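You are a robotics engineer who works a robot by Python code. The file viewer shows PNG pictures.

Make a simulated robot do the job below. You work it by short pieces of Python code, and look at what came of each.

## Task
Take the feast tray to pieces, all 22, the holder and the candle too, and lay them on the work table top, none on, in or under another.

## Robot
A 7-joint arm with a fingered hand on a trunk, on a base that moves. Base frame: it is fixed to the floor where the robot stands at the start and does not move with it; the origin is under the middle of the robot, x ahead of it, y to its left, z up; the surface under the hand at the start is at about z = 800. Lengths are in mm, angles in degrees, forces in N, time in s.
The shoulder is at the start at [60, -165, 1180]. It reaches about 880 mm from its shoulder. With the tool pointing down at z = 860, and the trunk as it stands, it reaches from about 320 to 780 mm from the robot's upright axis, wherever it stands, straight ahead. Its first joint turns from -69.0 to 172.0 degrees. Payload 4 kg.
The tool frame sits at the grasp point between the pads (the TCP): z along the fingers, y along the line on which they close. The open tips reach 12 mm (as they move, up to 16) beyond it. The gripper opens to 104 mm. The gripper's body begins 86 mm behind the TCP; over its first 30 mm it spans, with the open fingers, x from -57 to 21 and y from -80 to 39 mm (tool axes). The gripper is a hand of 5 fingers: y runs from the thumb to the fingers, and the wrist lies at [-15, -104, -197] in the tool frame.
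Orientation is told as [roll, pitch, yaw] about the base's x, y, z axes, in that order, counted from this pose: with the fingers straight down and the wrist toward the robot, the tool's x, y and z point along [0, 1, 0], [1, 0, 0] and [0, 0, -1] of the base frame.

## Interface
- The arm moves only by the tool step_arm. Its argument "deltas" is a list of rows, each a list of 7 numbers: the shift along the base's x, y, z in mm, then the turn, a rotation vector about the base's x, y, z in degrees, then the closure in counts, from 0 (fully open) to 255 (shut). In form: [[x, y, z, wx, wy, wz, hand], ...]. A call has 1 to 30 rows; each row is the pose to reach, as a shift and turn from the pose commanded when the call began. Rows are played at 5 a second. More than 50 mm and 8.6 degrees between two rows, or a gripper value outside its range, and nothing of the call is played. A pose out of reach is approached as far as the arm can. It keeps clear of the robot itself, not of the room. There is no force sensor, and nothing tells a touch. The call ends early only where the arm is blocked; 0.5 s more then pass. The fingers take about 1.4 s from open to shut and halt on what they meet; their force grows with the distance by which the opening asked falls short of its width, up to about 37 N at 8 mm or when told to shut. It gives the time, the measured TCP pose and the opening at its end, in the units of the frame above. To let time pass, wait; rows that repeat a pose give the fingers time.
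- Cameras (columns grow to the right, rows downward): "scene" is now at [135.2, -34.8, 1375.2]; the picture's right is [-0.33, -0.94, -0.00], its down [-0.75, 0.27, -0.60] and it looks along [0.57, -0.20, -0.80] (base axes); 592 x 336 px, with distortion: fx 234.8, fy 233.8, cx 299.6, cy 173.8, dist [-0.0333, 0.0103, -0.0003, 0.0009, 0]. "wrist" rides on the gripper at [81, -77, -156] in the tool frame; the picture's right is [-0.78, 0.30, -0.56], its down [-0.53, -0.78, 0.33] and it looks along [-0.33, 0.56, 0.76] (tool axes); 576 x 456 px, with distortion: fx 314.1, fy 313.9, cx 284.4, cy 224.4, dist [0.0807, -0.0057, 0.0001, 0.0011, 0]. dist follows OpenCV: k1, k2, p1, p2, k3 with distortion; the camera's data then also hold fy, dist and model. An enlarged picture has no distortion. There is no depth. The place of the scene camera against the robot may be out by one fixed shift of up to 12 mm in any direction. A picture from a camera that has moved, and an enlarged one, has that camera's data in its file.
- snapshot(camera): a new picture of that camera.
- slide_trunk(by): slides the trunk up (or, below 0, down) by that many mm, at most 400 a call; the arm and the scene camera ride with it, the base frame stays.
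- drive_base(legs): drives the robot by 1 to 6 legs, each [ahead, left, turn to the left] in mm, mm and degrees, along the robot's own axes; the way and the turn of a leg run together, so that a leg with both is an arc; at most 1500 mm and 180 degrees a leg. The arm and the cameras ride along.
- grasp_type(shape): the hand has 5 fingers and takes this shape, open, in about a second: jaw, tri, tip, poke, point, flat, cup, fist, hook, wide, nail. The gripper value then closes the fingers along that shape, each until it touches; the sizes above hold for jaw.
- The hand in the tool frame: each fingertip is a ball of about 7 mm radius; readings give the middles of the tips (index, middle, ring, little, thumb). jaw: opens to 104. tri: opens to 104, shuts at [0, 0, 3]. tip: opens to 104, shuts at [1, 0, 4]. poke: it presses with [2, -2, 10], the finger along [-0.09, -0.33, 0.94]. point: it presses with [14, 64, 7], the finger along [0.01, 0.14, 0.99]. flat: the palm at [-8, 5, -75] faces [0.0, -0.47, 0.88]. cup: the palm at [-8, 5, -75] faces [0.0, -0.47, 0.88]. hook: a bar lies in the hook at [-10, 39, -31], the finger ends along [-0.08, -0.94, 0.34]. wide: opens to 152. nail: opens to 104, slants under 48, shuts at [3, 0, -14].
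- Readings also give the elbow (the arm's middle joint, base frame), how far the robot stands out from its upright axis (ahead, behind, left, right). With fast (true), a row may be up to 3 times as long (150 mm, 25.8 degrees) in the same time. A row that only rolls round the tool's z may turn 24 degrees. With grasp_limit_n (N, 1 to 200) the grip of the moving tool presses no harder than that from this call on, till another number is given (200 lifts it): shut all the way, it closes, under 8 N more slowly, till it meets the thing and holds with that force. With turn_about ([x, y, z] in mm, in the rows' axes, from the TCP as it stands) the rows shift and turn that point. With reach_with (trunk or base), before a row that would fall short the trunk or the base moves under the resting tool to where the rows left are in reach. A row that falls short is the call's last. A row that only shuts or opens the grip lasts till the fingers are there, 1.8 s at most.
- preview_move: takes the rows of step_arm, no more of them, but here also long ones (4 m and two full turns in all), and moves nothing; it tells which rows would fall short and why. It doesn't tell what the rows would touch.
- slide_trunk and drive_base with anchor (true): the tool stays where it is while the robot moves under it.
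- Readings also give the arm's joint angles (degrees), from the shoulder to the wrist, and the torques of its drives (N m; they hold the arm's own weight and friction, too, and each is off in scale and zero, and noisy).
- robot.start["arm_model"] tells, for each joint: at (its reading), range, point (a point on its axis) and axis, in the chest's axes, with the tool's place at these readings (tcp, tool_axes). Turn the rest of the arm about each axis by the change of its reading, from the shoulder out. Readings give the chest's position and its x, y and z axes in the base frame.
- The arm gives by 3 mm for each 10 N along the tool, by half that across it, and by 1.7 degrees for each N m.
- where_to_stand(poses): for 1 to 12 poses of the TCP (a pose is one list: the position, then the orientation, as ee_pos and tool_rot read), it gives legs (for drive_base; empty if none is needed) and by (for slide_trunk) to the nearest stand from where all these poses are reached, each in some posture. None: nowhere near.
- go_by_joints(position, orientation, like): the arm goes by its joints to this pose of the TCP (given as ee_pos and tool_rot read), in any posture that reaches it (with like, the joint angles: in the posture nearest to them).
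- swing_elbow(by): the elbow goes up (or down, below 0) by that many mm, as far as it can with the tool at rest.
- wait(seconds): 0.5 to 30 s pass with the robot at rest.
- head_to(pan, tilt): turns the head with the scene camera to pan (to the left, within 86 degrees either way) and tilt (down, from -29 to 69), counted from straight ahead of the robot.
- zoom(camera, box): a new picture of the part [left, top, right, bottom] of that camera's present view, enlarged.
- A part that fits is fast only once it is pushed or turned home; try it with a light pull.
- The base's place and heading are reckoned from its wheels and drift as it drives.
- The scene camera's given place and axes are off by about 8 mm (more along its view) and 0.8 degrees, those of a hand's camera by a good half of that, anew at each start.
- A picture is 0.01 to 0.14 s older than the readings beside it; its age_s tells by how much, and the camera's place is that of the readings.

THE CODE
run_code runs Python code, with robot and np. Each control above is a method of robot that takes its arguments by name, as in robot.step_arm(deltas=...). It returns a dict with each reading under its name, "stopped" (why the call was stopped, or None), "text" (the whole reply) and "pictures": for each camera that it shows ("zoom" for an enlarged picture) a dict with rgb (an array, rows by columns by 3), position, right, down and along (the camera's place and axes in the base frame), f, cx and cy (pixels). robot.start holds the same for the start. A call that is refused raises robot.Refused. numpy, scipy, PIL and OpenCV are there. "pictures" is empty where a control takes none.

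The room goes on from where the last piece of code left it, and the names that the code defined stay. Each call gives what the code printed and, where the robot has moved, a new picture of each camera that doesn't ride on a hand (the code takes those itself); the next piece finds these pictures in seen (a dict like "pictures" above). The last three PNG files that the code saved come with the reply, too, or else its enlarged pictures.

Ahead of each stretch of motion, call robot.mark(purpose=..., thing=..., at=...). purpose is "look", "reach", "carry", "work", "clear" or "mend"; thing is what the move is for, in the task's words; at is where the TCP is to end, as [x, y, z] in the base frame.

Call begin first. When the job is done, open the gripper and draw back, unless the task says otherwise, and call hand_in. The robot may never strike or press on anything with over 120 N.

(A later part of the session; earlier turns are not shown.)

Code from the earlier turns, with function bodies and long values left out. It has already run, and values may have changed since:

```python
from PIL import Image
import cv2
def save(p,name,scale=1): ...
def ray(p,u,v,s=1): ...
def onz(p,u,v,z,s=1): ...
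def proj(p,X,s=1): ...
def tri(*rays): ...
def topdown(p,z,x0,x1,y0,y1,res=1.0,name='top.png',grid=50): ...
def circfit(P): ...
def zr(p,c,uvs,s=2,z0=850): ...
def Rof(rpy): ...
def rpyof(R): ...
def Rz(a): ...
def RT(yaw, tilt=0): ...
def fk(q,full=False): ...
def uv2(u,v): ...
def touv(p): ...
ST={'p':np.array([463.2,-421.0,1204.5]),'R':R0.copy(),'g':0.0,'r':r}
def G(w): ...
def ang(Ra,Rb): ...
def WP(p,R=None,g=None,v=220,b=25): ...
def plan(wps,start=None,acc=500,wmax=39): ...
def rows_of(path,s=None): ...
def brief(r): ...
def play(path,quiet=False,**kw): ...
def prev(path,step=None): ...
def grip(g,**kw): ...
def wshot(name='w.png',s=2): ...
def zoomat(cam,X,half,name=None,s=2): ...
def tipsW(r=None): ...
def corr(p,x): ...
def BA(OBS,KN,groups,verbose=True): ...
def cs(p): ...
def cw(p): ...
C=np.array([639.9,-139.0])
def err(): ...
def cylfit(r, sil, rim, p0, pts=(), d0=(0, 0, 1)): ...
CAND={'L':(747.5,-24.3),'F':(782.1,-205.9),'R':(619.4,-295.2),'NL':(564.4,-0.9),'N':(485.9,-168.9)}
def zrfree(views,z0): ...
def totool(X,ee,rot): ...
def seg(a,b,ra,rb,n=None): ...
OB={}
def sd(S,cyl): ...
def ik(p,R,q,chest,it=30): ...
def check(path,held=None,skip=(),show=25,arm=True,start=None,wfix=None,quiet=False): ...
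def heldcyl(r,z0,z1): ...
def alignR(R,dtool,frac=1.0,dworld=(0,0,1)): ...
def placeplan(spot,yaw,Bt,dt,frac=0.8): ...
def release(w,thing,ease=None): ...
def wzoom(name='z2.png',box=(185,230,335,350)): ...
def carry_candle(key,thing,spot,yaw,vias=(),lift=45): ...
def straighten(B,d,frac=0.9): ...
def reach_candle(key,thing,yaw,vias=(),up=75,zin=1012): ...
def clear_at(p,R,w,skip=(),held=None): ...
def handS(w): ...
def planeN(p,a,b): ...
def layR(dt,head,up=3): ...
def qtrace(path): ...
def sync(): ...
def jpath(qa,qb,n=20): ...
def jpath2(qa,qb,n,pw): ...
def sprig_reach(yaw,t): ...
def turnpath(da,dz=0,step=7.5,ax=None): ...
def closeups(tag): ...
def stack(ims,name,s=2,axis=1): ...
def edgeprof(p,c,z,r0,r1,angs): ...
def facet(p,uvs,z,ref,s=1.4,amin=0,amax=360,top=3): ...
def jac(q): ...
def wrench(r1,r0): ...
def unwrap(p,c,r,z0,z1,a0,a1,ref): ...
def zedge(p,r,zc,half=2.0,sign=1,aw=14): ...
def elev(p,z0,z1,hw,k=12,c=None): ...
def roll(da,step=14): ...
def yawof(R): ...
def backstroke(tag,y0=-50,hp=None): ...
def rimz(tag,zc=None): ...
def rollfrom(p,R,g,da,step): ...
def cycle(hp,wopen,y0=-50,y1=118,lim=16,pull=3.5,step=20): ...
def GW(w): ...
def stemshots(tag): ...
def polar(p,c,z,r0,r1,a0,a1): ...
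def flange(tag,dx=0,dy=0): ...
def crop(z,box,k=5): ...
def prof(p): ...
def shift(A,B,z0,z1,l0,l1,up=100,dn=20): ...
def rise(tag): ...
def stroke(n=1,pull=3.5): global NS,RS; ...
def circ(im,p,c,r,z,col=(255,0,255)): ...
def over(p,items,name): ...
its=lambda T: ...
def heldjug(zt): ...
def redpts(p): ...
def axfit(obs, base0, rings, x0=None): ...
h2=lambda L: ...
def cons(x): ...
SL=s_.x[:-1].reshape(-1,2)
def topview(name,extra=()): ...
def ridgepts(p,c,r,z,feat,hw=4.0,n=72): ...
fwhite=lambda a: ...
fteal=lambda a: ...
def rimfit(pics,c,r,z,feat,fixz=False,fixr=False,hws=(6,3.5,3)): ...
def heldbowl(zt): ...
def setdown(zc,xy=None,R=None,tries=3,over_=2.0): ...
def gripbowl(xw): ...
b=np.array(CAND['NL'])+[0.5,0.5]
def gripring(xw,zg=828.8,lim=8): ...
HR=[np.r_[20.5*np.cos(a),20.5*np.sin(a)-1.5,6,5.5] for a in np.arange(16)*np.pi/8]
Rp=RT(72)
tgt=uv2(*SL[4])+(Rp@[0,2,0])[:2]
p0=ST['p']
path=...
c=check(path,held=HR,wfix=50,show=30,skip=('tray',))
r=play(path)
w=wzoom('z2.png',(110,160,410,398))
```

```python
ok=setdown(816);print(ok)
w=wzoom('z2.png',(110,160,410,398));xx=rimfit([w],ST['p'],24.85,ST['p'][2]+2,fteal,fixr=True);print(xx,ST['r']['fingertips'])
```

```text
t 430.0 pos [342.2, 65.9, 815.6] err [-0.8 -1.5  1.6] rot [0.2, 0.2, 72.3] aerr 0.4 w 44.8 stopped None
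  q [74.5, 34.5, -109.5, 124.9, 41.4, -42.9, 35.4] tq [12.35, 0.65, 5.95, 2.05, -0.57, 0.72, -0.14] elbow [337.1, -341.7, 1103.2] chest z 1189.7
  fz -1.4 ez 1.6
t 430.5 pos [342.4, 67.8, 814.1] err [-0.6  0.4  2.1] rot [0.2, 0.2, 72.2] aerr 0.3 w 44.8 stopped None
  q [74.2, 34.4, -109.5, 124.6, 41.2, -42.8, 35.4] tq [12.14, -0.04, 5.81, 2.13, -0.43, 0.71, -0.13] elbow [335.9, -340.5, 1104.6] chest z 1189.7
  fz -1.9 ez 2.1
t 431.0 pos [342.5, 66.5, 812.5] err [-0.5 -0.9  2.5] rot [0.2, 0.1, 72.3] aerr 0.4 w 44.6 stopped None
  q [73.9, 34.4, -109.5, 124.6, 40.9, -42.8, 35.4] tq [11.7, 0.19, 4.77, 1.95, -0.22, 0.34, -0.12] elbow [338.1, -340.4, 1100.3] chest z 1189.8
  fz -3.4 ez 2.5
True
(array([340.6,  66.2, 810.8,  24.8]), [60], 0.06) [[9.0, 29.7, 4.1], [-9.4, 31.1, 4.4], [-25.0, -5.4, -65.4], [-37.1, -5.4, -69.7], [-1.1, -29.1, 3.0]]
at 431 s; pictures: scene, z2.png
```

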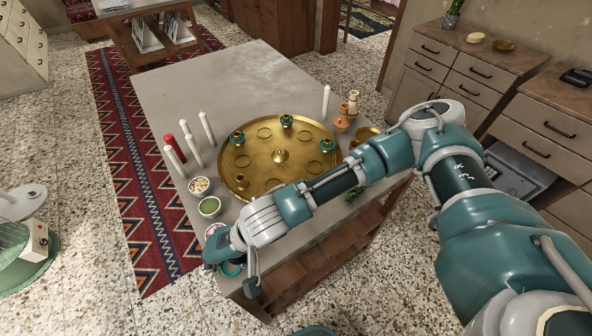

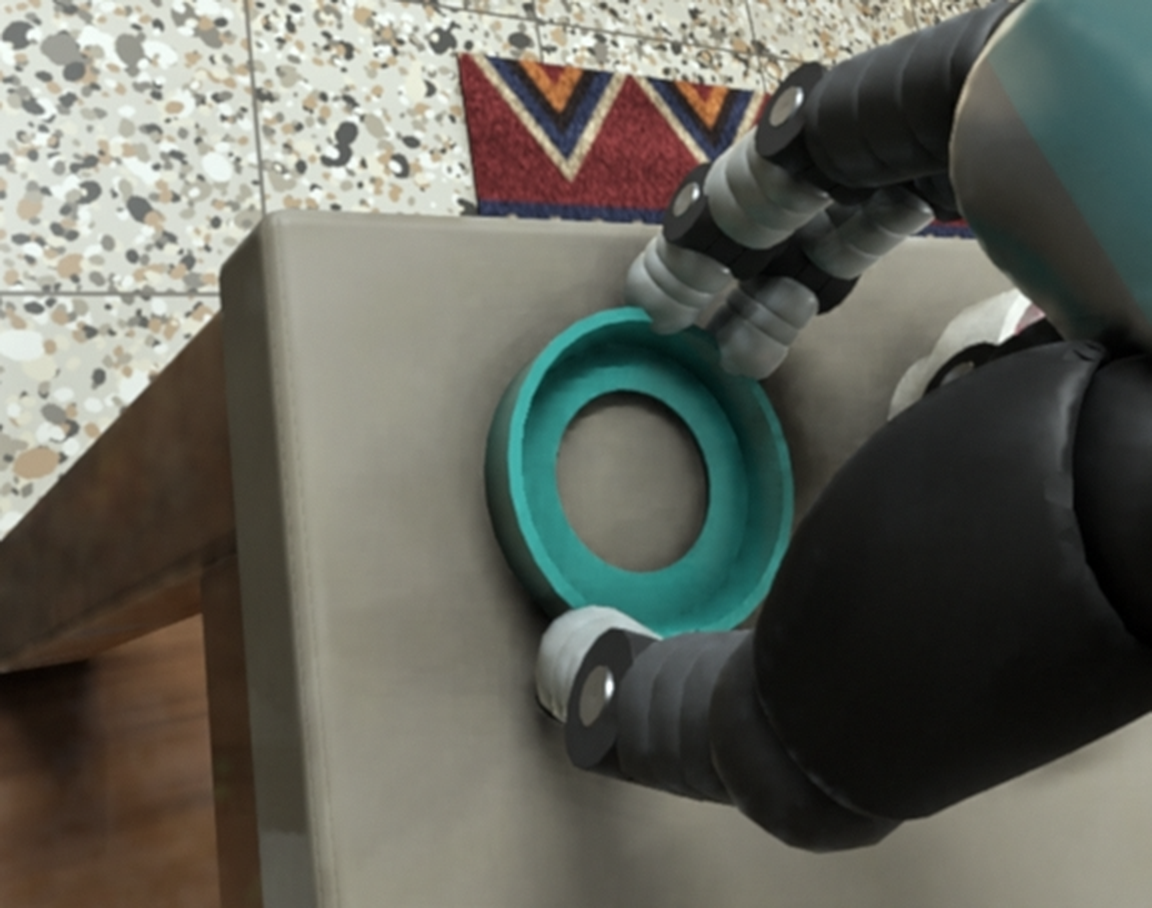

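```python
def letgo(name,xx):
    robot.mark(purpose='clear',thing='drip ring',at=(ST['p']+[0,0,55]).tolist())
    play([(ST['p']+[0,0,2.5],ST['R'],G(65))],quiet=True)
    OB[name+'T']=[(xx[0][0],xx[0][1],26,802,813)]
def toring(k,yaw,via,z0=862):
    b=np.array(CAND[k])+[0,0.3]
    robot.mark(purpose='reach',thing='drip ring',at=[*b,829])
    p0=ST['p'];y0=yawof(ST['R'])
    pts=[np.array([p0[0],p0[1],z0])]+[np.array(v,float) for v in via]+[np.r_[b,868]]
    L=np.r_[0,np.cumsum([np.linalg.norm(pts[i+1]-pts[i]) for i in range(len(pts)-1)])];L/=L[-1]
    wps=[WP(pts[0],v=110,b=18)]+[WP(pts[i],RT(y0+(yaw-y0)*L[i]),G(74),v=230,b=45) for i in range(1,len(pts))]
    path=plan(wps)
    assert prev(path);c=check(path+[(np.r_[b,829],RT(yaw),G(66))],show=35)
    tall=[q for q in c if q[2] in('wF','wN','wNL','wL','red','wR','jugOT','jugBT','stemT')];print(tall)
    assert all(q[0]>14 for q in tall) and all(q[0]>2 for q in c if q[2]!='table')
    r=play(path)
    w=wzoom('z2.png',(135,180,385,378))
    xw=rimfit([w],b,24.85,828.5,fteal,fixz=True);print(xw,rimfit([w],b,24.85,828.5,fteal,fixr=True))
    return xw
letgo('ringNL',xx)
xw=toring('L',-18,[(430,25,886),(670,-45,886)])
```

```text
preview: 16 rows; every row is in reach
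clearance [(0, 'fing', 'table', 0), (0, 'thumb', 'table', 0), (3, 'fing', 'trayrim', 16), (4, 'thumb', 'ringNLT', 0), (6, 'thumb', 'ringL', 16), (8, 'fing', 'ringL', 16), (9, 'fing', 'ringNLT', 0), (10, 'fing', 'tray', 16), (10, 'thumb', 'tray', 16), (12, 'tuck', 'bowlpinkT', 0)] | q end [ 76.   7. -95.  46.  49. -59.  72.]
[(28, 'cam', 'wF', 16)]
t 435.7 pos [746.8, -24.5, 869.1] err [-0.7 -0.5  1.1] rot [-0.1, 0.5, -17.6] aerr 0.6 w 73.5 stopped None
  q [79.5, 9.5, -93.3, 50.7, 49.9, -63.7, 71.0] tq [21.82, -0.03, 4.8, -0.12, -0.89, 0.21, -0.07] elbow [393.8, -203.1, 1129.3] chest z 1190.5
(array([748.1, -20.8, 828.5,  24.9]), [72], 0.05) (array([748. , -20.5, 829. ,  24.9]), [72], 0.05)
at 436 s; pictures: scene, z2.png
```

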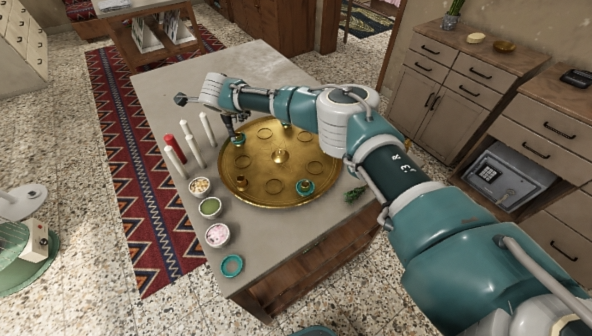

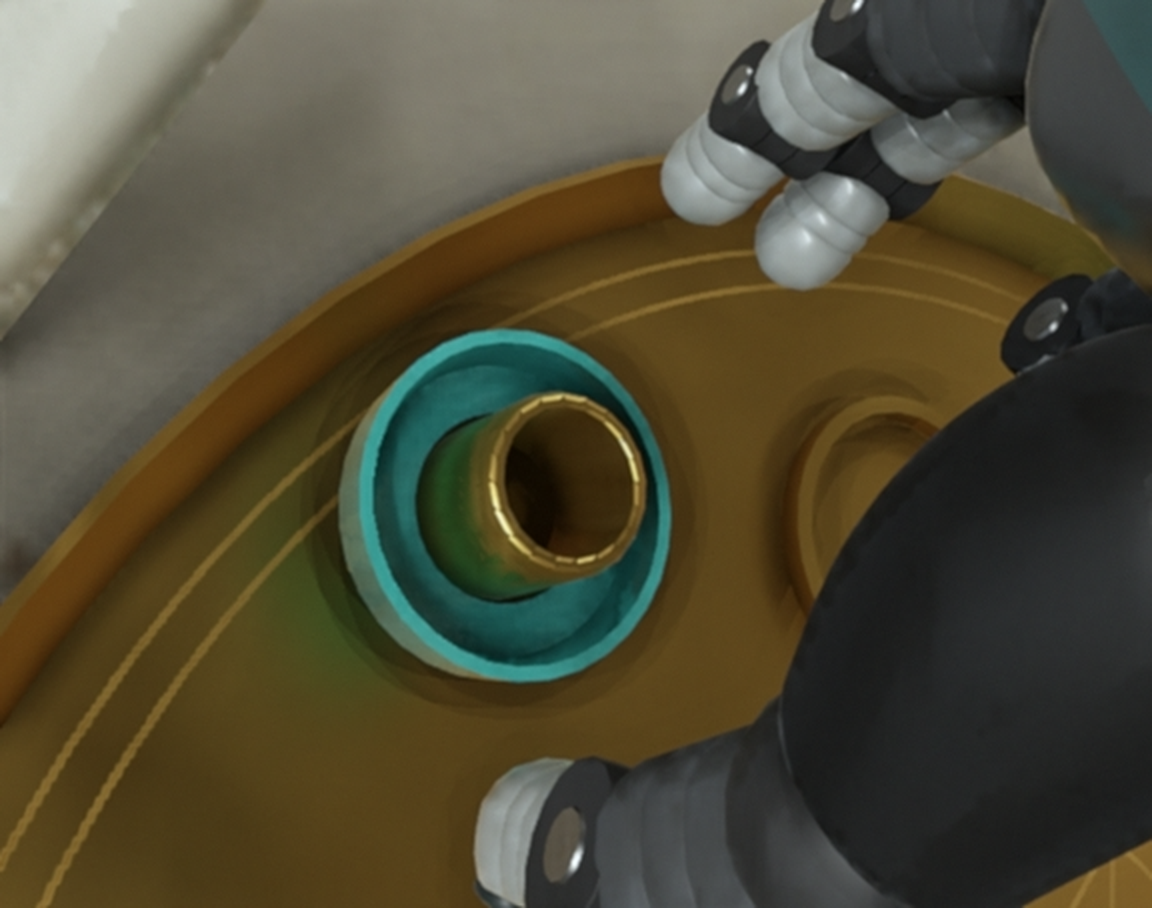

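```python
def gripring(k,xw,yaw=None,zg=828.6,lim=8):
    Rg=ST['R'] if yaw is None else RT(yaw)
    OB['ring'+k]=[(xw[0],xw[1],26,818,829)];OB['sock'+k]=[(xw[0],xw[1],13.5,808,844),(xw[0],xw[1],18.5,806,817)]
    gp=np.r_[xw[:2],zg]+Rg@[0,1.5,0];gp[:2]-=err()[:2]*0.4
    path=plan([WP([gp[0],gp[1],848],Rg,v=70,b=6),WP(gp,g=G(66),v=60)]);c=check(path,show=30)
    assert all(q[0]>14 for q in c if q[2] in('wF','wN','wNL','wL','red','wR','jugOT','jugBT','stemT')) and c[0][0]>1
    r=play(path+[(gp,Rg,255)],grasp_limit_n=lim);print(r['fingertips'])
    w=wzoom('z1.png',(135,180,385,378));xg=rimfit([w],gp,24.85,828.5,fteal,fixr=True);print(xg)
    assert 42<r['width']<50
    return r,xg
r,xg=gripring('L',xw[0],-27)
```

```text
clearance [(4, 'fing', 'trayrim', 5), (5, 'thumb', 'ringL', 5), (10, 'fing', 'ringL', 5), (10, 'fing', 'tray', 5), (10, 'thumb', 'tray', 5), (12, 'fing', 'table', 5), (12, 'thumb', 'table', 5), (13, 'tuck', 'sockL', 5), (14, 'thumb', 'sockL', 5), (18, 'fing', 'sockL', 5)] | q end [ 76.   3. -94.  40.  47. -64.  78.]
t 438.8 pos [747.0, -20.9, 830.0] err [-2.7  0.4  1.4] rot [-0.2, 0.3, -26.5] aerr 0.6 w 46.7 stopped None
  q [75.9, 3.4, -93.6, 40.9, 46.7, -64.5, 77.9] tq [21.0, -0.55, 3.9, 0.09, -0.74, 0.03, -0.06] elbow [392.2, -166.2, 1107.7] chest z 1190.5
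[[9.2, 32.4, 3.9], [-9.0, 32.1, 3.6], [-25.0, -6.3, -57.7], [-35.9, -7.7, -64.0], [-0.2, -27.9, 2.8]]
(array([747.1, -20.8, 829.2,  24.8]), [59], 0.07)
at 439 s; pictures: scene, z1.png
```

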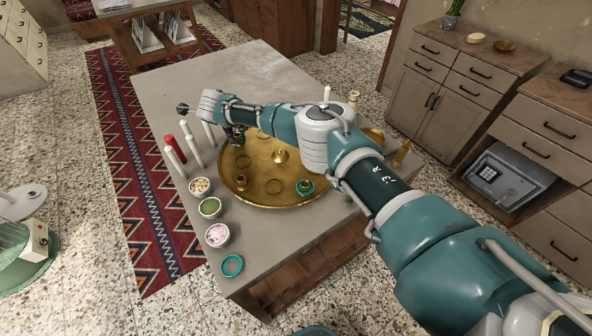

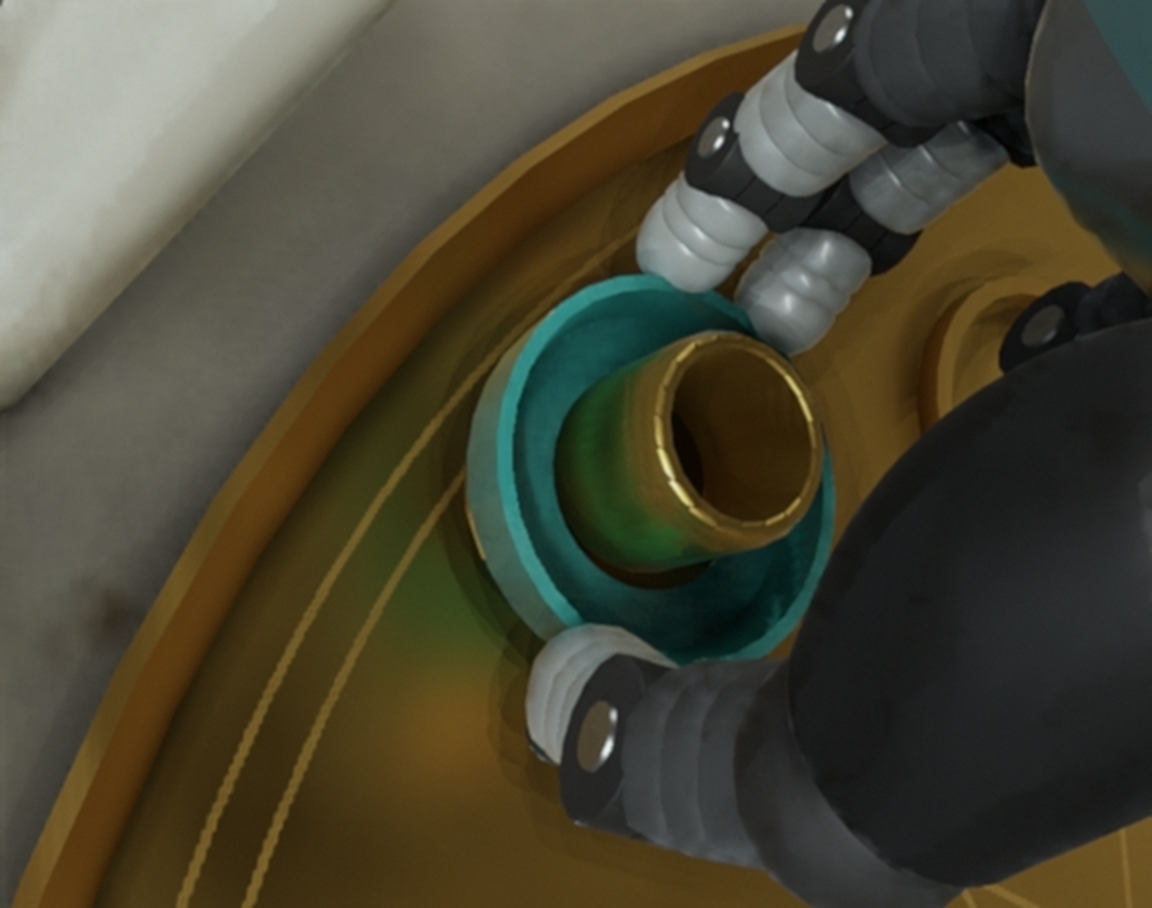

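```python
def carryring(k,slot,yaw,via=()):
    OB.pop('ring'+k)
    Rp=RT(yaw);tgt=uv2(*slot)+(Rp@[0,1.5,0])[:2];p0=ST['p'];y0=yawof(ST['R']);e=ST['R']@[0,1.0,0]
    pts=[p0+e+[0,0,46]]+[np.array(v,float) for v in via]+[np.r_[tgt,868]]
    L=np.r_[0,np.cumsum([np.linalg.norm(pts[i+1]-pts[i]) for i in range(len(pts)-1)])];L/=L[-1]
    wps=[WP(p0+e+[0,0,8],v=28,b=2),WP(p0+e+[0,0,28],v=60,b=2),WP(pts[0],v=100,b=16)]+[WP(pts[i],RT(y0+(yaw-y0)*L[i]),v=220,b=45 if i<len(pts)-1 else 24) for i in range(1,len(pts))]+[WP([*tgt,823],Rp,v=100)]
    path=plan(wps,acc=420)
    assert prev(path);c=check(path,held=HR,wfix=50,show=30,skip=('tray','sock'+k));print(clear_at(np.r_[tgt,813],Rp,65,skip=('table','tray')))
    assert all(q[0]>14 for q in c if q[2] in('wF','wN','wNL','wL','red','wR','jugOT','jugBT','stemT')) and all(q[0]>6 for q in c if q[2] not in('table','trayrim'))
    robot.mark(purpose='carry',thing='drip ring',at=[*tgt,813])
    r=play(path);print(r['fingertips'])
    w=wzoom('z2.png',(110,160,410,398));xx=rimfit([w],ST['p'],24.85,ST['p'][2]-1,fteal,fixr=True);print(xx)
    return xx
xx=carryring('L',SL[3],32,[(660,-35,880)])
```

```text
preview: 16 rows; every row is in reach
clearance [(6, 'held', 'table', 15), (7, 'fing', 'table', 15), (7, 'thumb', 'table', 15), (17, 'fing', 'sockNL', 10), (17, 'held', 'sockNL', 10), (21, 'fing', 'bowlgreenT', 15), (22, 'held', 'bowlpinkT', 15), (22, 'thumb', 'sockNL', 8)] | q end [  73.   39. -104.  119.   31.  -57.   68.]
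(15, 'fing', 'bowlgreenT')
t 442.7 pos [449.9, 15.6, 823.8] err [-1.8 -0.3  0.8] rot [-0.1, 0.2, 32.5] aerr 0.5 w 44.3 stopped None
  q [74.5, 37.4, -105.0, 119.1, 31.1, -57.2, 68.7] tq [13.45, 0.87, 6.48, 1.93, -0.83, 0.34, -0.13] elbow [328.5, -355.9, 1112.0] chest z 1190.6
[[9.2, 30.3, 3.9], [-9.0, 32.1, 3.6], [-24.9, -3.6, -65.3], [-37.0, -6.1, -70.6], [0.9, -27.7, 2.9]]
(array([449.1,  16.7, 821.6,  24.8]), [56], 0.14)
at 443 s; pictures: scene, z2.png
```

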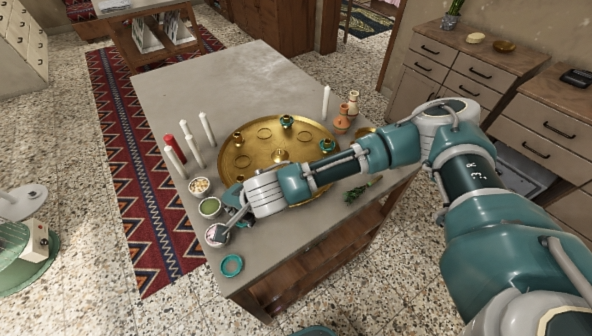

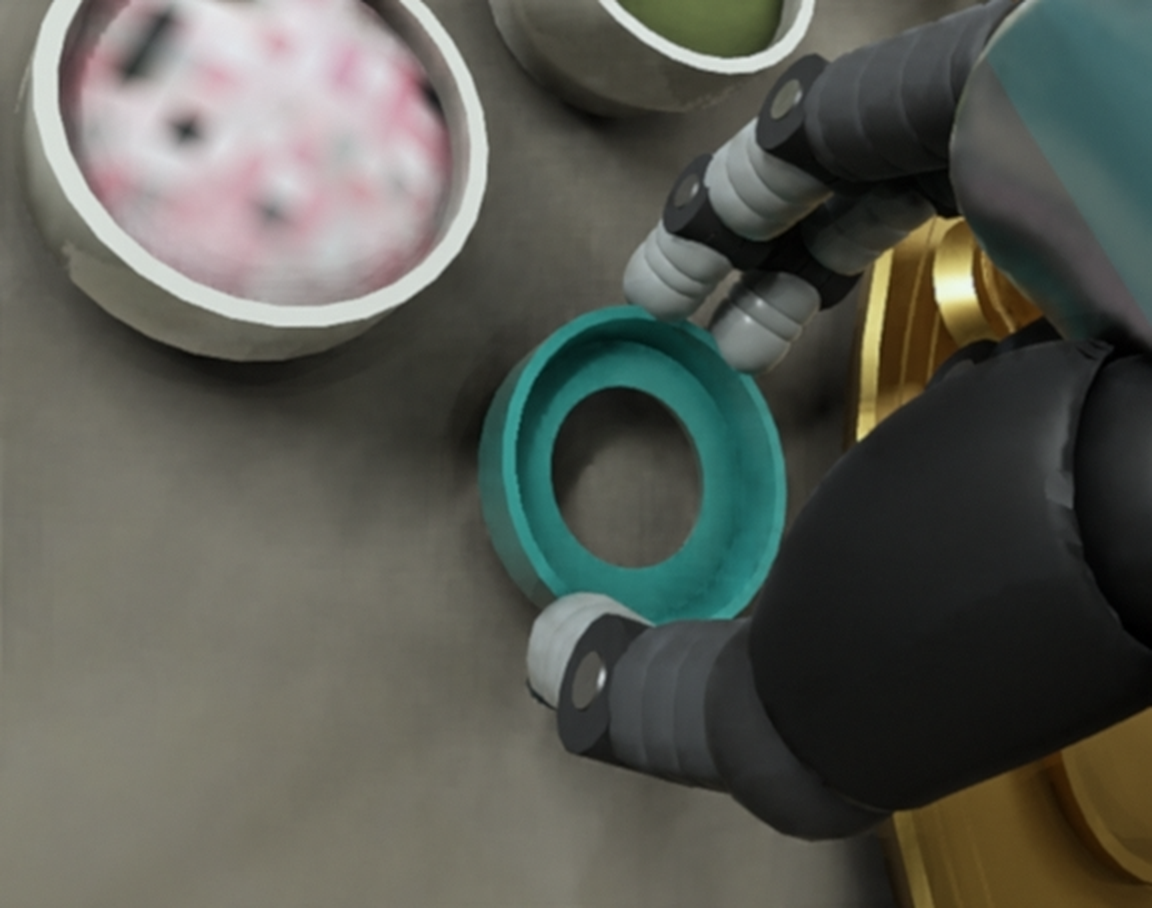

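```python
assert setdown(813.2)
w=wzoom('z1.png',(110,160,410,398));xx=rimfit([w],ST['p'],24.85,ST['p'][2]+2,fteal,fixr=True);print(xx)
letgo('ringL',xx)
CAND['F']=(781.0,-203.5)
xw=toring('F',50,[(520,-50,884),(700,-160,884)])
```

```text
t 443.6 pos [451.8, 16.2, 813.8] err [0.1 0.3 2.6] rot [0.1, 0.1, 32.4] aerr 0.4 w 45.1 stopped None
  q [74.4, 36.9, -106.3, 118.0, 30.2, -56.1, 69.8] tq [12.72, 0.62, 5.48, 0.53, -0.6, 0.0, -0.21] elbow [330.9, -353.3, 1106.3] chest z 1189.0
  fz -4.0 ez 2.6
(array([450.1,  18.3, 811.4,  24.8]), [55], 0.05)
preview: 13 rows; would fall short: row 12, 13 (row 12: the arm is stretched; short by 14.0 mm and 1.0 degrees; no clear posture reaches the last pose from here; it does with the base 100.0 mm ahead and 0.0 to the left; it does with the tool turned by [-19.0, -23.0, 0.0] degrees about the base axes; with reach_with the robot looks for a place from which the rows are in reach)
Traceback (most recent call last):
  File "code152", line 6, in <module>
    xw=toring('F',50,[(520,-50,884),(700,-160,884)])
  File "code149", line 14, in toring
    assert prev(path);c=check(path+[(np.r_[b,829],RT(yaw),G(66))],show=35)
           ~~~~^^^^^^
AssertionError
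at 445 s; pictures: scene, z1.png
```

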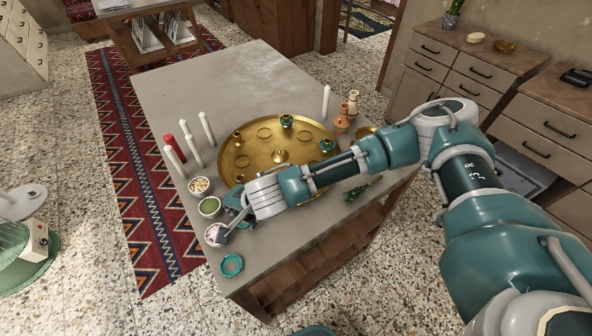

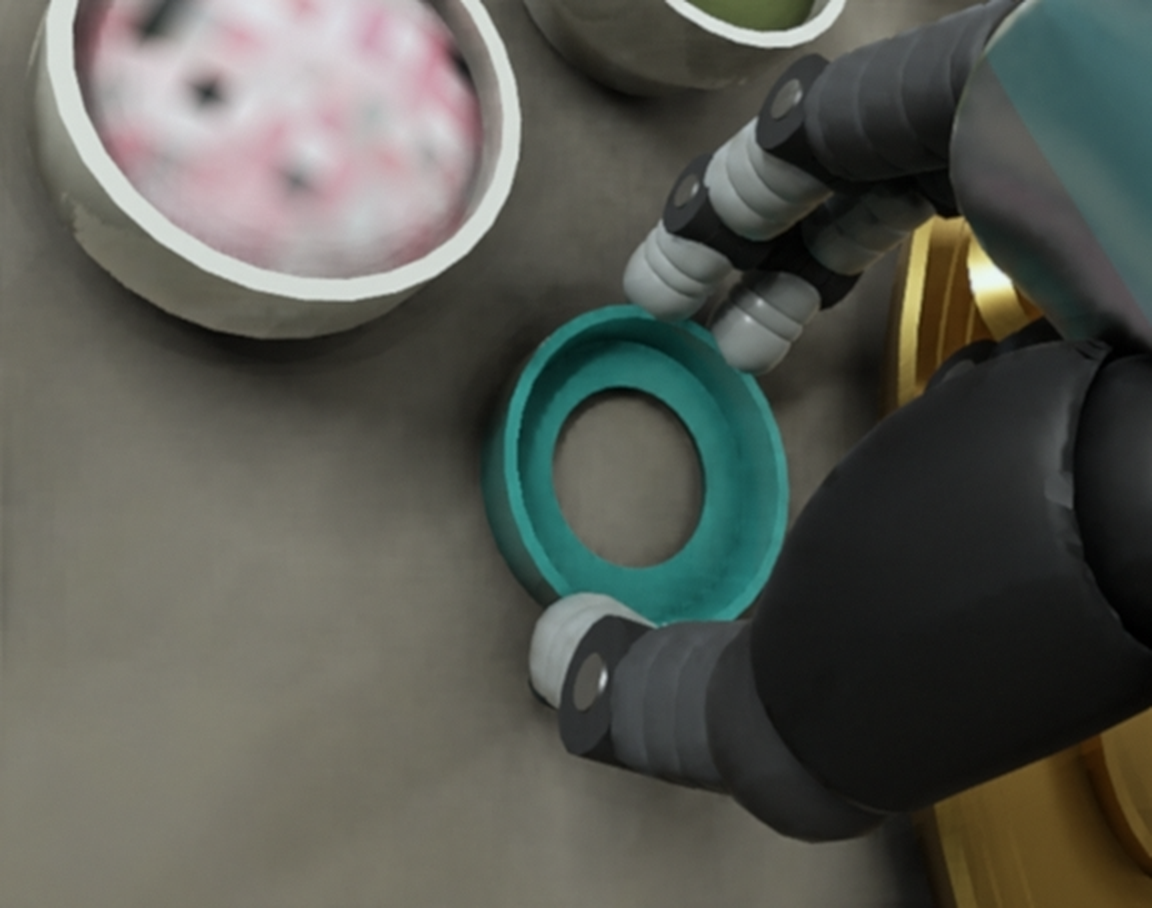

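```python
b=np.array(CAND['F'])
def rimclear(p,R,w):
    S=np.concatenate([v for k,v in handS(w).items() if k in('fing','thumb')]);Sx=np.c_[S[:,:3]@R.T+p,S[:,3]]
    return round(float((np.hypot(np.hypot(Sx[:,0]-C[0],Sx[:,1]-C[1]-1)-196,np.maximum(Sx[:,2]-819,0))-2-Sx[:,3]).min()),1)
for y,t in [(20,0),(30,0),(35,0),(35,-4),(42,-4),(42,-7),(50,-7),(50,-10)]:
    R=RT(y,t);pth=[(ST['p']+[0,0,60],ST['R'],100),(np.r_[b+[4,0],875],R,100),(np.r_[b+[4,0],826],R,100)]
    tx=robot.preview_move(deltas=rows_of(pth))['text'].split('\n')[0]
    print(y,t,tx[:100],rimclear(np.r_[b,828.6]+R@[0,1.5,0],R,66),qtrace(pth)[-1])
```

```text
20 0 every row is in reach -2.5 [ 75.  16. -90.  18. 107. -41. -28.   0.]
30 0 would fall short: row 3 (row 3: the arm is stretched; short by 35.0 mm and 0.0 degrees; the last pos -0.0 [ 75.  10. -83.   2. 116. -48. -53.   9.]
35 0 would fall short: row 2, 3 (row 2: the arm is stretched; short by 6.0 mm and 0.0 degrees; the last p 1.8 [ 75.  10. -81.   2. 116. -50. -59.  15.]
35 -4 would fall short: row 3 (row 3: the arm is stretched; short by 24.0 mm and 0.0 degrees; the last pos 2.0 [ 75.  10. -85.   2. 117. -48. -59.   7.]
42 -4 would fall short: row 2, 3 (row 2: the arm is stretched; short by 5.0 mm and 0.0 degrees; the last p 4.9 [ 75.  10. -82.   2. 117. -51. -67.  14.]
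42 -7 would fall short: row 3 (row 3: the arm is stretched; short by 30.0 mm and 0.0 degrees; the last pos 5.0 [ 75.  10. -84.   3. 118. -49. -67.   8.]
50 -7 would fall short: row 2, 3 (row 2: the arm is stretched; short by 9.0 mm and 0.0 degrees; the last p 9.0 [ 75.  10. -82.   2. 119. -53. -77.  17.]
50 -10 would fall short: row 3 (row 3: the arm is stretched; short by 40.0 mm and 0.0 degrees; the last pos 9.0 [ 75.  11. -83.   3. 120. -51. -77.  10.]
at 445 s; pictures: scene
```

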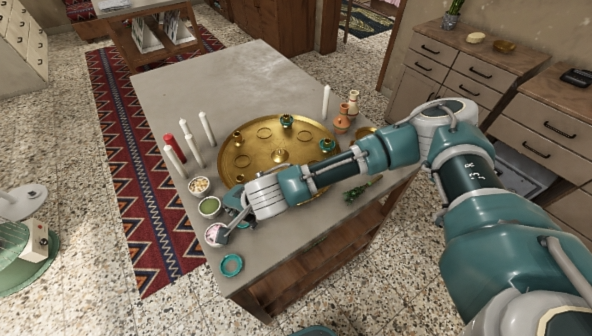

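```python
w=cw(robot.zoom(camera='wrist',box=[200,170,400,328])['pictures']['zoom'])
zf=cs(zoomat('scene',[*(C+196*np.array([np.cos(0.05),np.sin(0.05)])),815],16))
zn=cs(zoomat('scene',[*(C+196*np.array([np.cos(1.55),np.sin(1.55)])),815],16))
zn2=cs(zoomat('scene',[*(C+196*np.array([np.cos(-1.9),np.sin(-1.9)])),815],16))
def arcs(p,name,items):
    im=np.array(Image.fromarray(p['rgb']).resize((p['rgb'].shape[1]*2,p['rgb'].shape[0]*2),Image.LANCZOS))
    for (rr,z,col) in items:
        a=np.linspace(0,2*np.pi,720);X=np.c_[C[0]+rr*np.cos(a),C[1]+rr*np.sin(a),np.full(720,z)]
        X=X[(X-p['position'])@p['along']>50];uv=proj(p,X,2)
        for q in uv:
            if 0<=q[0]<im.shape[1] and 0<=q[1]<im.shape[0]: cv2.circle(im,(int(q[0]),int(q[1])),1,col,-1)
    Image.fromarray(im).save(name)
its=[(197,820,(255,0,255)),(197,816,(0,255,255))]
arcs(zf,'a.png',its);arcs(zn2,'b.png',its);arcs(w,'c.png',its)
```

```text
at 445 s; pictures: a.png, b.png, c.png
```

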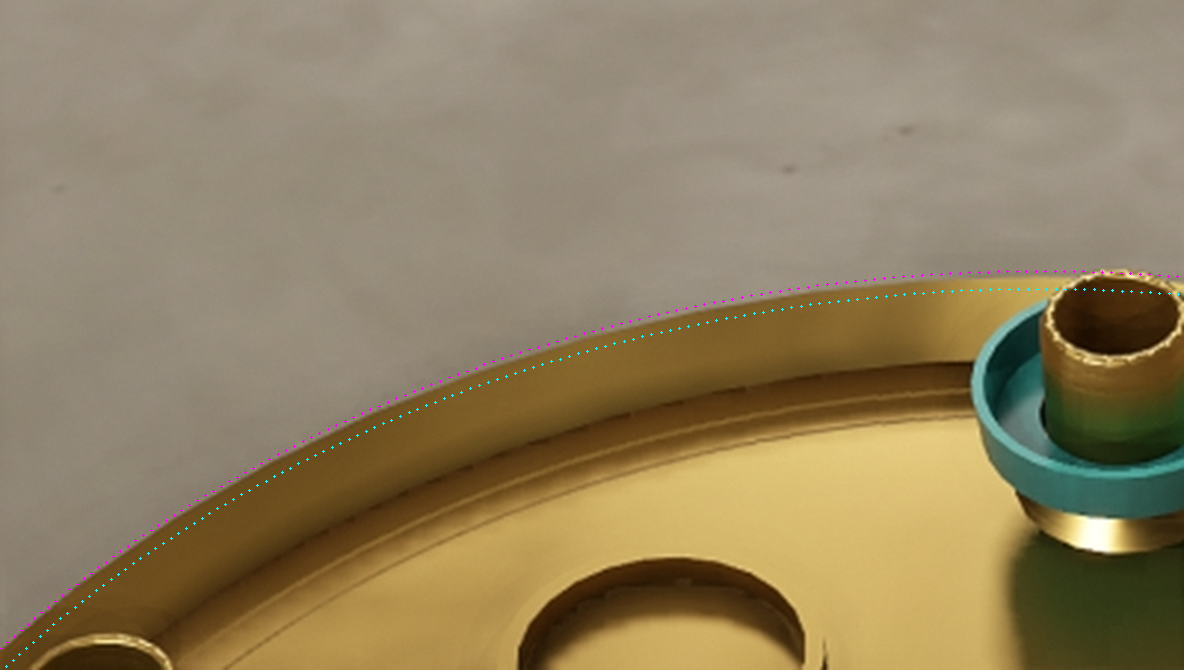

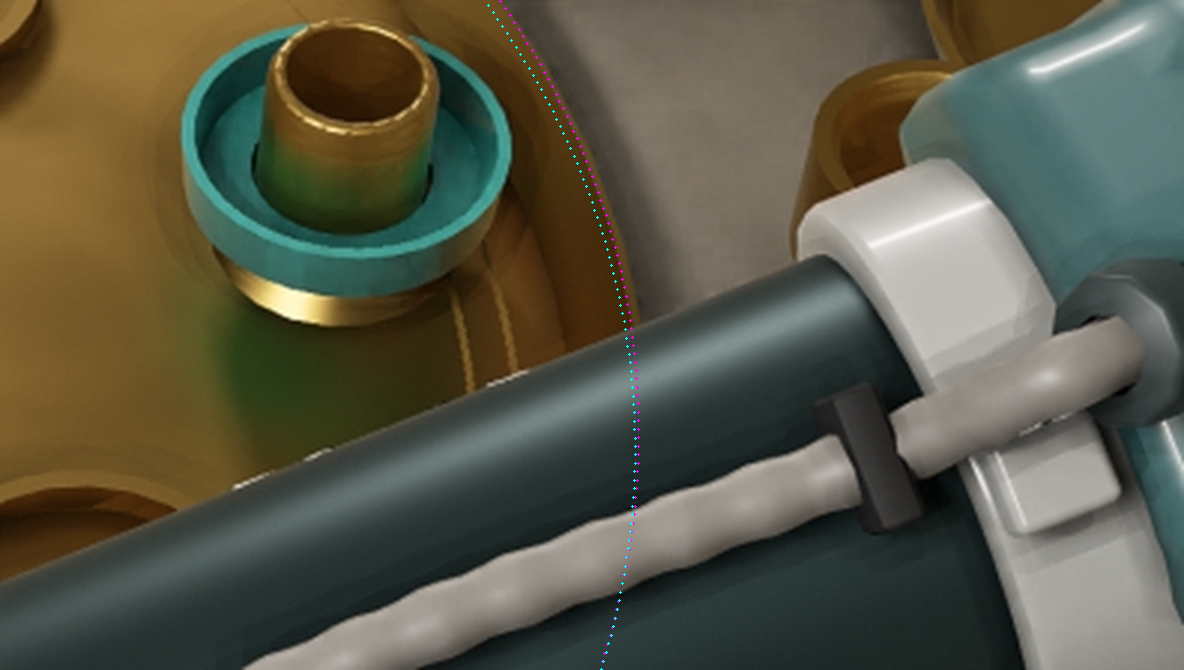

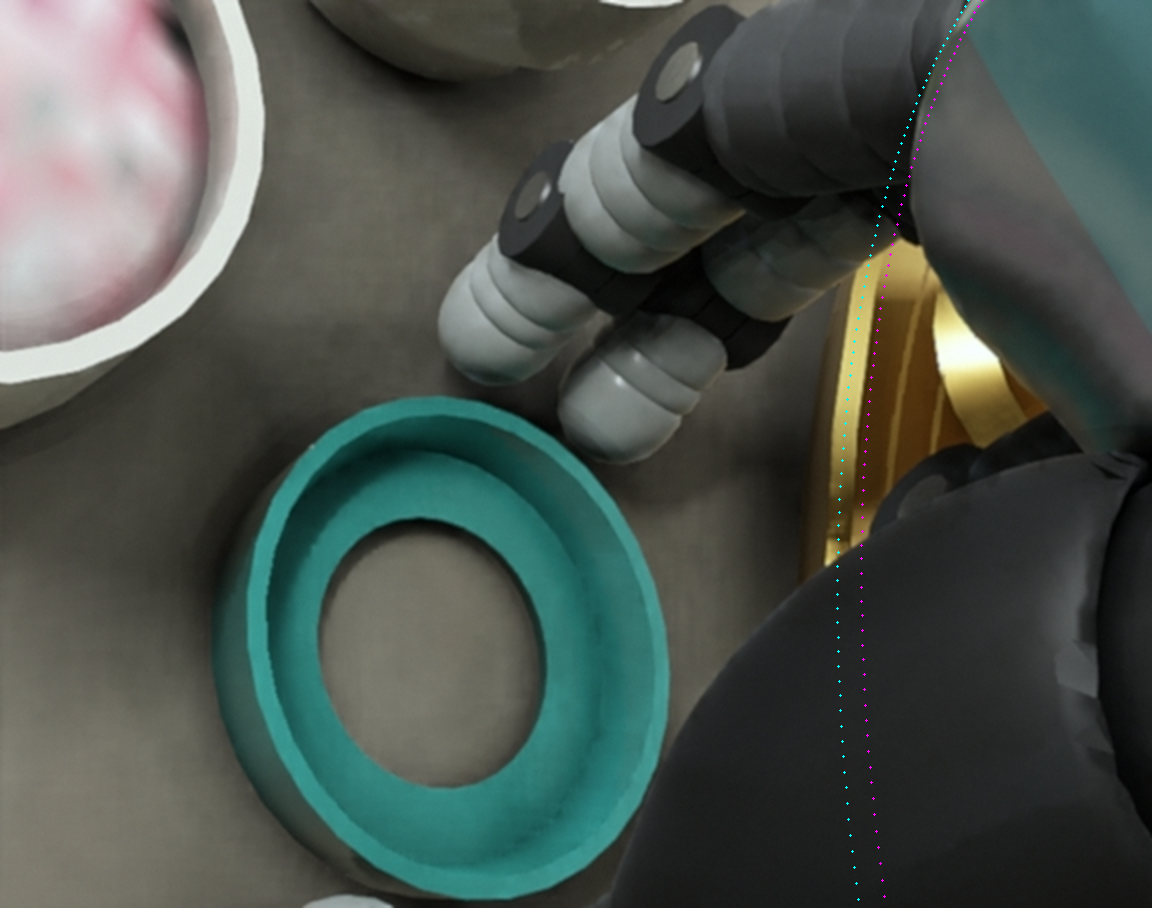

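```python
def toring(k,yaw,via,z0=862,tilt=0):
    b=np.array(CAND[k])
    robot.mark(purpose='reach',thing='drip ring',at=[*b,829])
    p0=ST['p'];y0=yawof(ST['R']);t0=rpyof(ST['R'])[0]
    pts=[np.array([p0[0],p0[1],z0])]+[np.array(v,float) for v in via]+[np.r_[b,868]]
    L=np.r_[0,np.cumsum([np.linalg.norm(pts[i+1]-pts[i]) for i in range(len(pts)-1)])];L/=L[-1]
    wps=[WP(pts[0],v=110,b=18)]+[WP(pts[i],RT(y0+(yaw-y0)*L[i],t0+(tilt-t0)*L[i]),G(72),v=230,b=45) for i in range(1,len(pts))]
    path=plan(wps)
    assert prev(path+[(np.r_[b+[3,0],827],RT(yaw,tilt),G(66))]);c=check(path+[(np.r_[b,829],RT(yaw,tilt),G(66))],show=35)
    tall=[q for q in c if q[2] in('wF','wN','wNL','wL','red','wR','jugOT','jugBT','stemT')];print(tall)
    assert all(q[0]>14 for q in tall) and all(q[0]>2 for q in c if q[2] not in('table','trayrim'))
    r=play(path)
    w=wzoom('z2.png',(135,180,385,378))
    xw=rimfit([w],b,24.85,828.5,fteal,fixz=True);print(xw,rimfit([w],b,24.85,828.5,fteal,fixr=True))
    return xw
print(rpyof(RT(22,-5)))
xw=toring('F',22,[(520,-50,884),(700,-160,884)],tilt=-5)
```

```text
[-5.  0. 22.]
preview: 14 rows; every row is in reach
clearance [(0, 'fing', 'trayrim', 13), (2, 'fing', 'table', 0), (2, 'thumb', 'table', 0), (6, 'thumb', 'ringF', 13), (6, 'thumb', 'ringLT', 0), (7, 'fing', 'ringLT', 0), (8, 'fing', 'ringF', 13), (9, 'fing', 'tray', 13), (10, 'thumb', 'tray', 13), (13, 'tuck', 'sockF', 13)] | q end [ 77.  22. -96.  30.  99. -37. -19.]
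[]
t 448.3 pos [781.3, -202.6, 868.0] err [0.3 0.9 0. ] rot [-4.9, 0.3, 22.2] aerr 0.4 w 73.8 stopped None
  q [82.0, 25.6, -98.0, 39.4, 95.8, -39.9, -10.9] tq [21.74, 0.92, 4.55, -1.25, -0.21, 0.76, -0.07] elbow [373.0, -292.2, 1139.5] chest z 1186.3
(array([ 782.3, -207.1,  828.5,   25. ]), [72], 0.05) (array([ 781.8, -206.8,  829.3,   24.9]), [72], 0.05)
at 448 s; pictures: scene, z2.png
```

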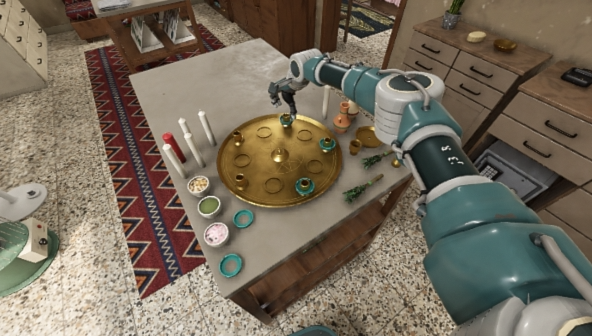

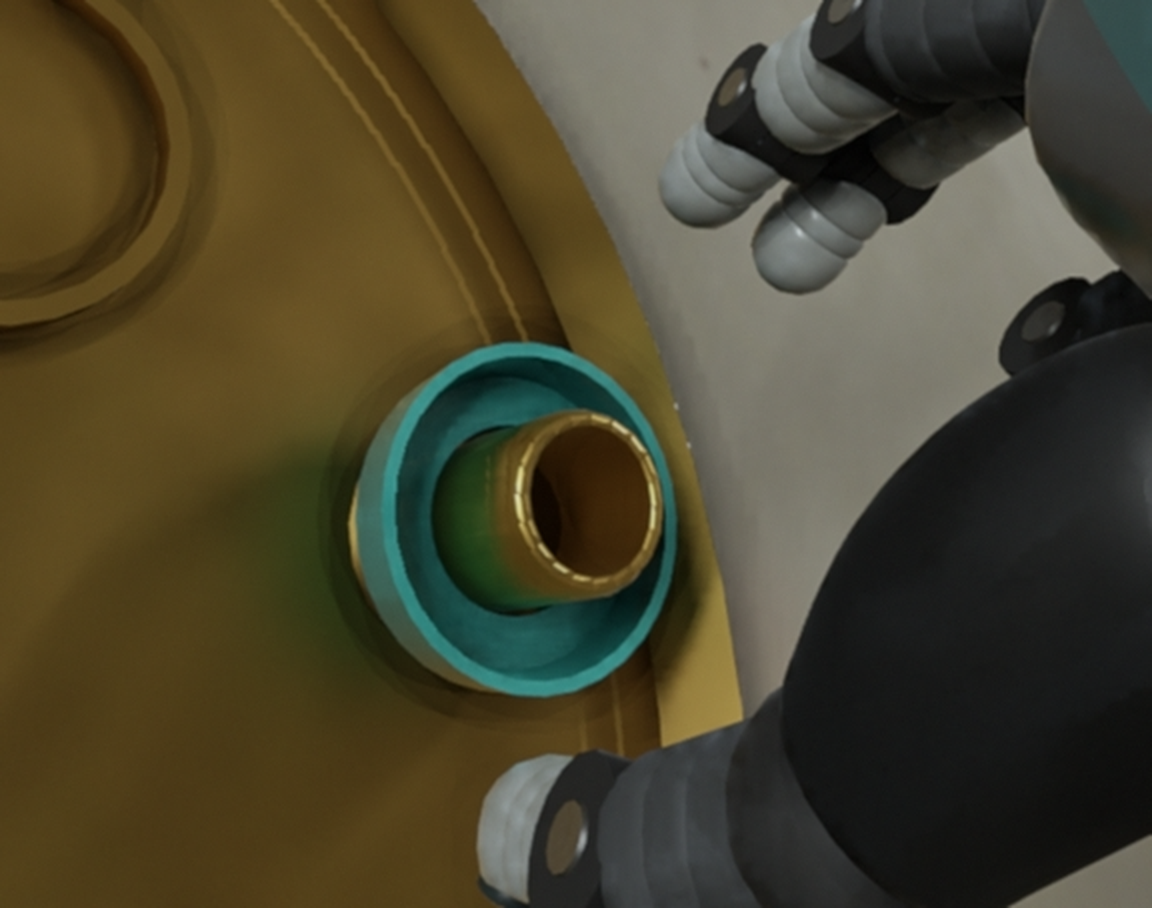

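```python
def gripring(k,xw,R=None,zg=828.4,lim=8,wb=65):
    Rg=ST['R'] if R is None else R
    OB['ring'+k]=[(xw[0],xw[1],26,818,829)];OB['sock'+k]=[(xw[0],xw[1],13.5,808,844),(xw[0],xw[1],18.5,806,817)]
    gp=np.r_[xw[:2],zg]+Rg@[0,1.2,0];gp[:2]-=err()[:2]*0.4
    path=plan([WP(gp+[0,0,20],Rg,v=70,b=6),WP(gp,g=G(wb),v=60)]);c=check(path,show=30);assert prev(path)
    assert all(q[0]>14 for q in c if q[2] in('wF','wN','wNL','wL','red','wR','jugOT','jugBT','stemT')) and all(q[0]>1 for q in c if q[2]!='trayrim')
    r=play(path+[(gp,Rg,255)],grasp_limit_n=lim);print(r['fingertips'])
    w=wzoom('z1.png',(135,180,385,378));xg=rimfit([w],gp,24.85,828.5,fteal,fixr=True);print(xg)
    assert 42<r['width']<50
    return r,xg
r,xg=gripring('F',np.array([782.1,-207.0]),wb=64)
for y in (35,45,55,65,75): print(y,clear_at(np.r_[uv2(*SL[5]),813],RT(y,-5),65,skip=('table','tray')))
```

```text
clearance [(-2, 'fing', 'trayrim', 3), (4, 'thumb', 'ringF', 3), (8, 'fing', 'ringF', 3), (9, 'fing', 'tray', 3), (9, 'thumb', 'tray', 3), (11, 'fing', 'table', 3), (12, 'thumb', 'table', 3), (13, 'tuck', 'sockF', 3), (14, 'thumb', 'sockF', 3), (17, 'fing', 'sockF', 3)] | q end [ 77.  22. -95.  31.  99. -37. -19.]
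preview: 4 rows; every row is in reach
t 451.1 pos [782.8, -205.7, 828.9] err [-0.3  1.2  0.5] rot [-4.8, 0.0, 22.3] aerr 0.4 w 42.9 stopped None
  q [77.2, 22.1, -94.7, 31.7, 97.5, -37.8, -17.4] tq [21.09, 1.48, 3.65, -1.33, -0.14, 0.4, -0.15] elbow [374.1, -275.2, 1112.6] chest z 1186.4
[[10.0, 28.8, 4.1], [-8.8, 30.3, 4.3], [-24.8, -7.9, -60.6], [-36.4, -6.8, -66.7], [0.0, -30.1, 2.4]]
(array([ 780.5, -206.2,  829.5,   24.8]), [50], 0.11)
35 (1, 'fing', 'ringLT')
45 (5, 'fing', 'ringLT')
55 (7, 'fing', 'bowlpinkT')
65 (9, 'fing', 'bowlpinkT')
75 (8, 'fing', 'bowlpinkT')
at 451 s; pictures: scene, z1.png
```

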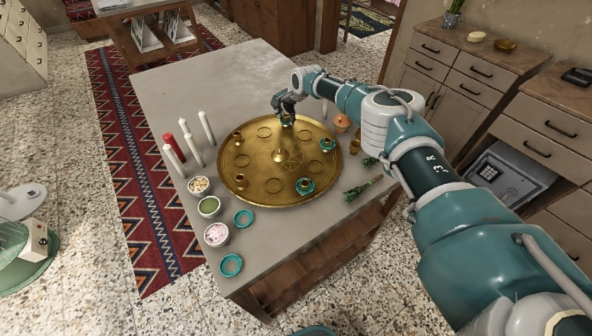

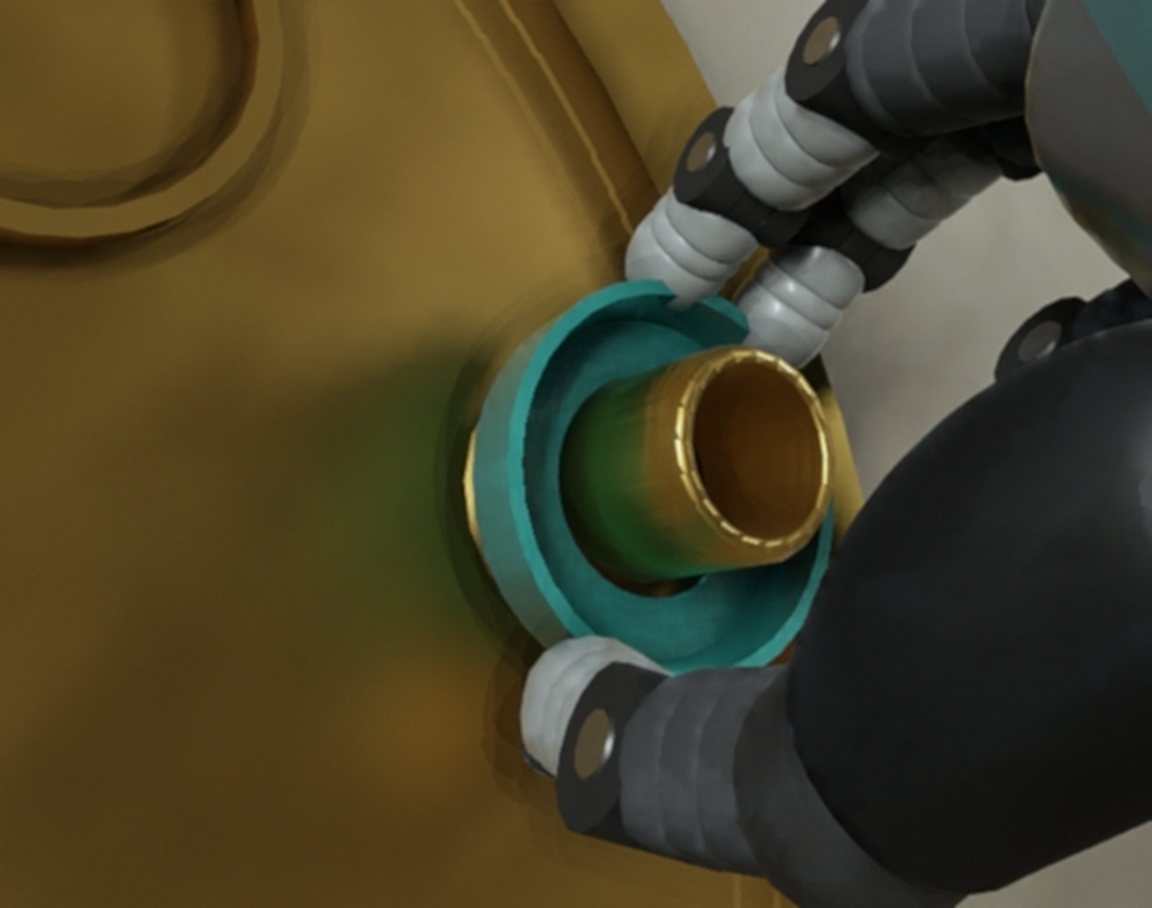

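```python
SL[5]=(-222,202);SL[6]=(-209,128);SL[7]=(-238,57)
def carryring(k,slot,yaw,via=()):
    OB.pop('ring'+k,None);t0=rpyof(ST['R'])[0]
    Rp=RT(yaw,t0);tgt=uv2(*slot)+(Rp@[0,1.5,0])[:2];p0=ST['p'];y0=yawof(ST['R']);e=ST['R']@[0,0.8,0]
    pts=[p0+e+[0,0,46]]+[np.array(v,float) for v in via]+[np.r_[tgt,868]]
    L=np.r_[0,np.cumsum([np.linalg.norm(pts[i+1]-pts[i]) for i in range(len(pts)-1)])];L/=L[-1]
    wps=[WP(p0+e+[0,0,8],v=28,b=2),WP(p0+e+[0,0,28],v=60,b=2),WP(pts[0],v=100,b=16)]+[WP(pts[i],RT(y0+(yaw-y0)*L[i],t0),v=220,b=45 if i<len(pts)-1 else 24) for i in range(1,len(pts))]+[WP([*tgt,823],Rp,v=100)]
    path=plan(wps,acc=420)
    assert prev(path);c=check(path,held=HR,wfix=50,show=30,skip=('tray','sock'+k));cc=clear_at(np.r_[tgt,813],Rp,65,skip=('table','tray'));print(cc,rimclear(np.r_[tgt,813],Rp,65))
    assert all(q[0]>14 for q in c if q[2] in('wF','wN','wNL','wL','red','wR','jugOT','jugBT','stemT')) and all(q[0]>6 for q in c if q[2] not in('table','trayrim')) and cc[0]>4
    robot.mark(purpose='carry',thing='drip ring',at=[*tgt,813])
    r=play(path);print(r['fingertips'])
    w=wzoom('z2.png',(110,160,410,398));xx=rimfit([w],ST['p'],24.85,ST['p'][2]-1,fteal,fixr=True);print(xx)
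    return xx
xx=carryring('F',SL[5],63,[(580,-100,880)])
```

```text
preview: 19 rows; every row is in reach
clearance [(4, 'held', 'table', 18), (6, 'fing', 'table', 18), (7, 'thumb', 'table', 18), (20, 'fing', 'ringNLT', 18), (22, 'fing', 'bowlpinkT', 18), (22, 'fing', 'ringLT', 18), (24, 'held', 'ringNLT', 18), (28, 'held', 'ringLT', 18)] | q end [  75.   46. -110.  130.   34.  -45.   39.]
(15, 'fing', 'bowlpinkT') 87.9
t 456.0 pos [373.1, 0.2, 824.7] err [-0.5  0.7  1.7] rot [-4.9, -0.1, 63.1] aerr 0.2 w 42.9 stopped None
  q [75.4, 45.8, -109.2, 129.8, 34.6, -45.6, 39.0] tq [12.13, 0.56, 5.77, 1.97, -0.48, 0.61, -0.14] elbow [301.1, -397.2, 1117.2] chest z 1185.5
[[9.1, 27.5, 4.3], [-8.8, 30.3, 4.3], [-24.9, -4.2, -66.3], [-37.0, -5.4, -69.7], [-0.2, -31.1, 2.9]]
(array([371.3,  -2.7, 823.8,  24.8]), [57], 0.12)
at 456 s; pictures: scene, z2.png
```

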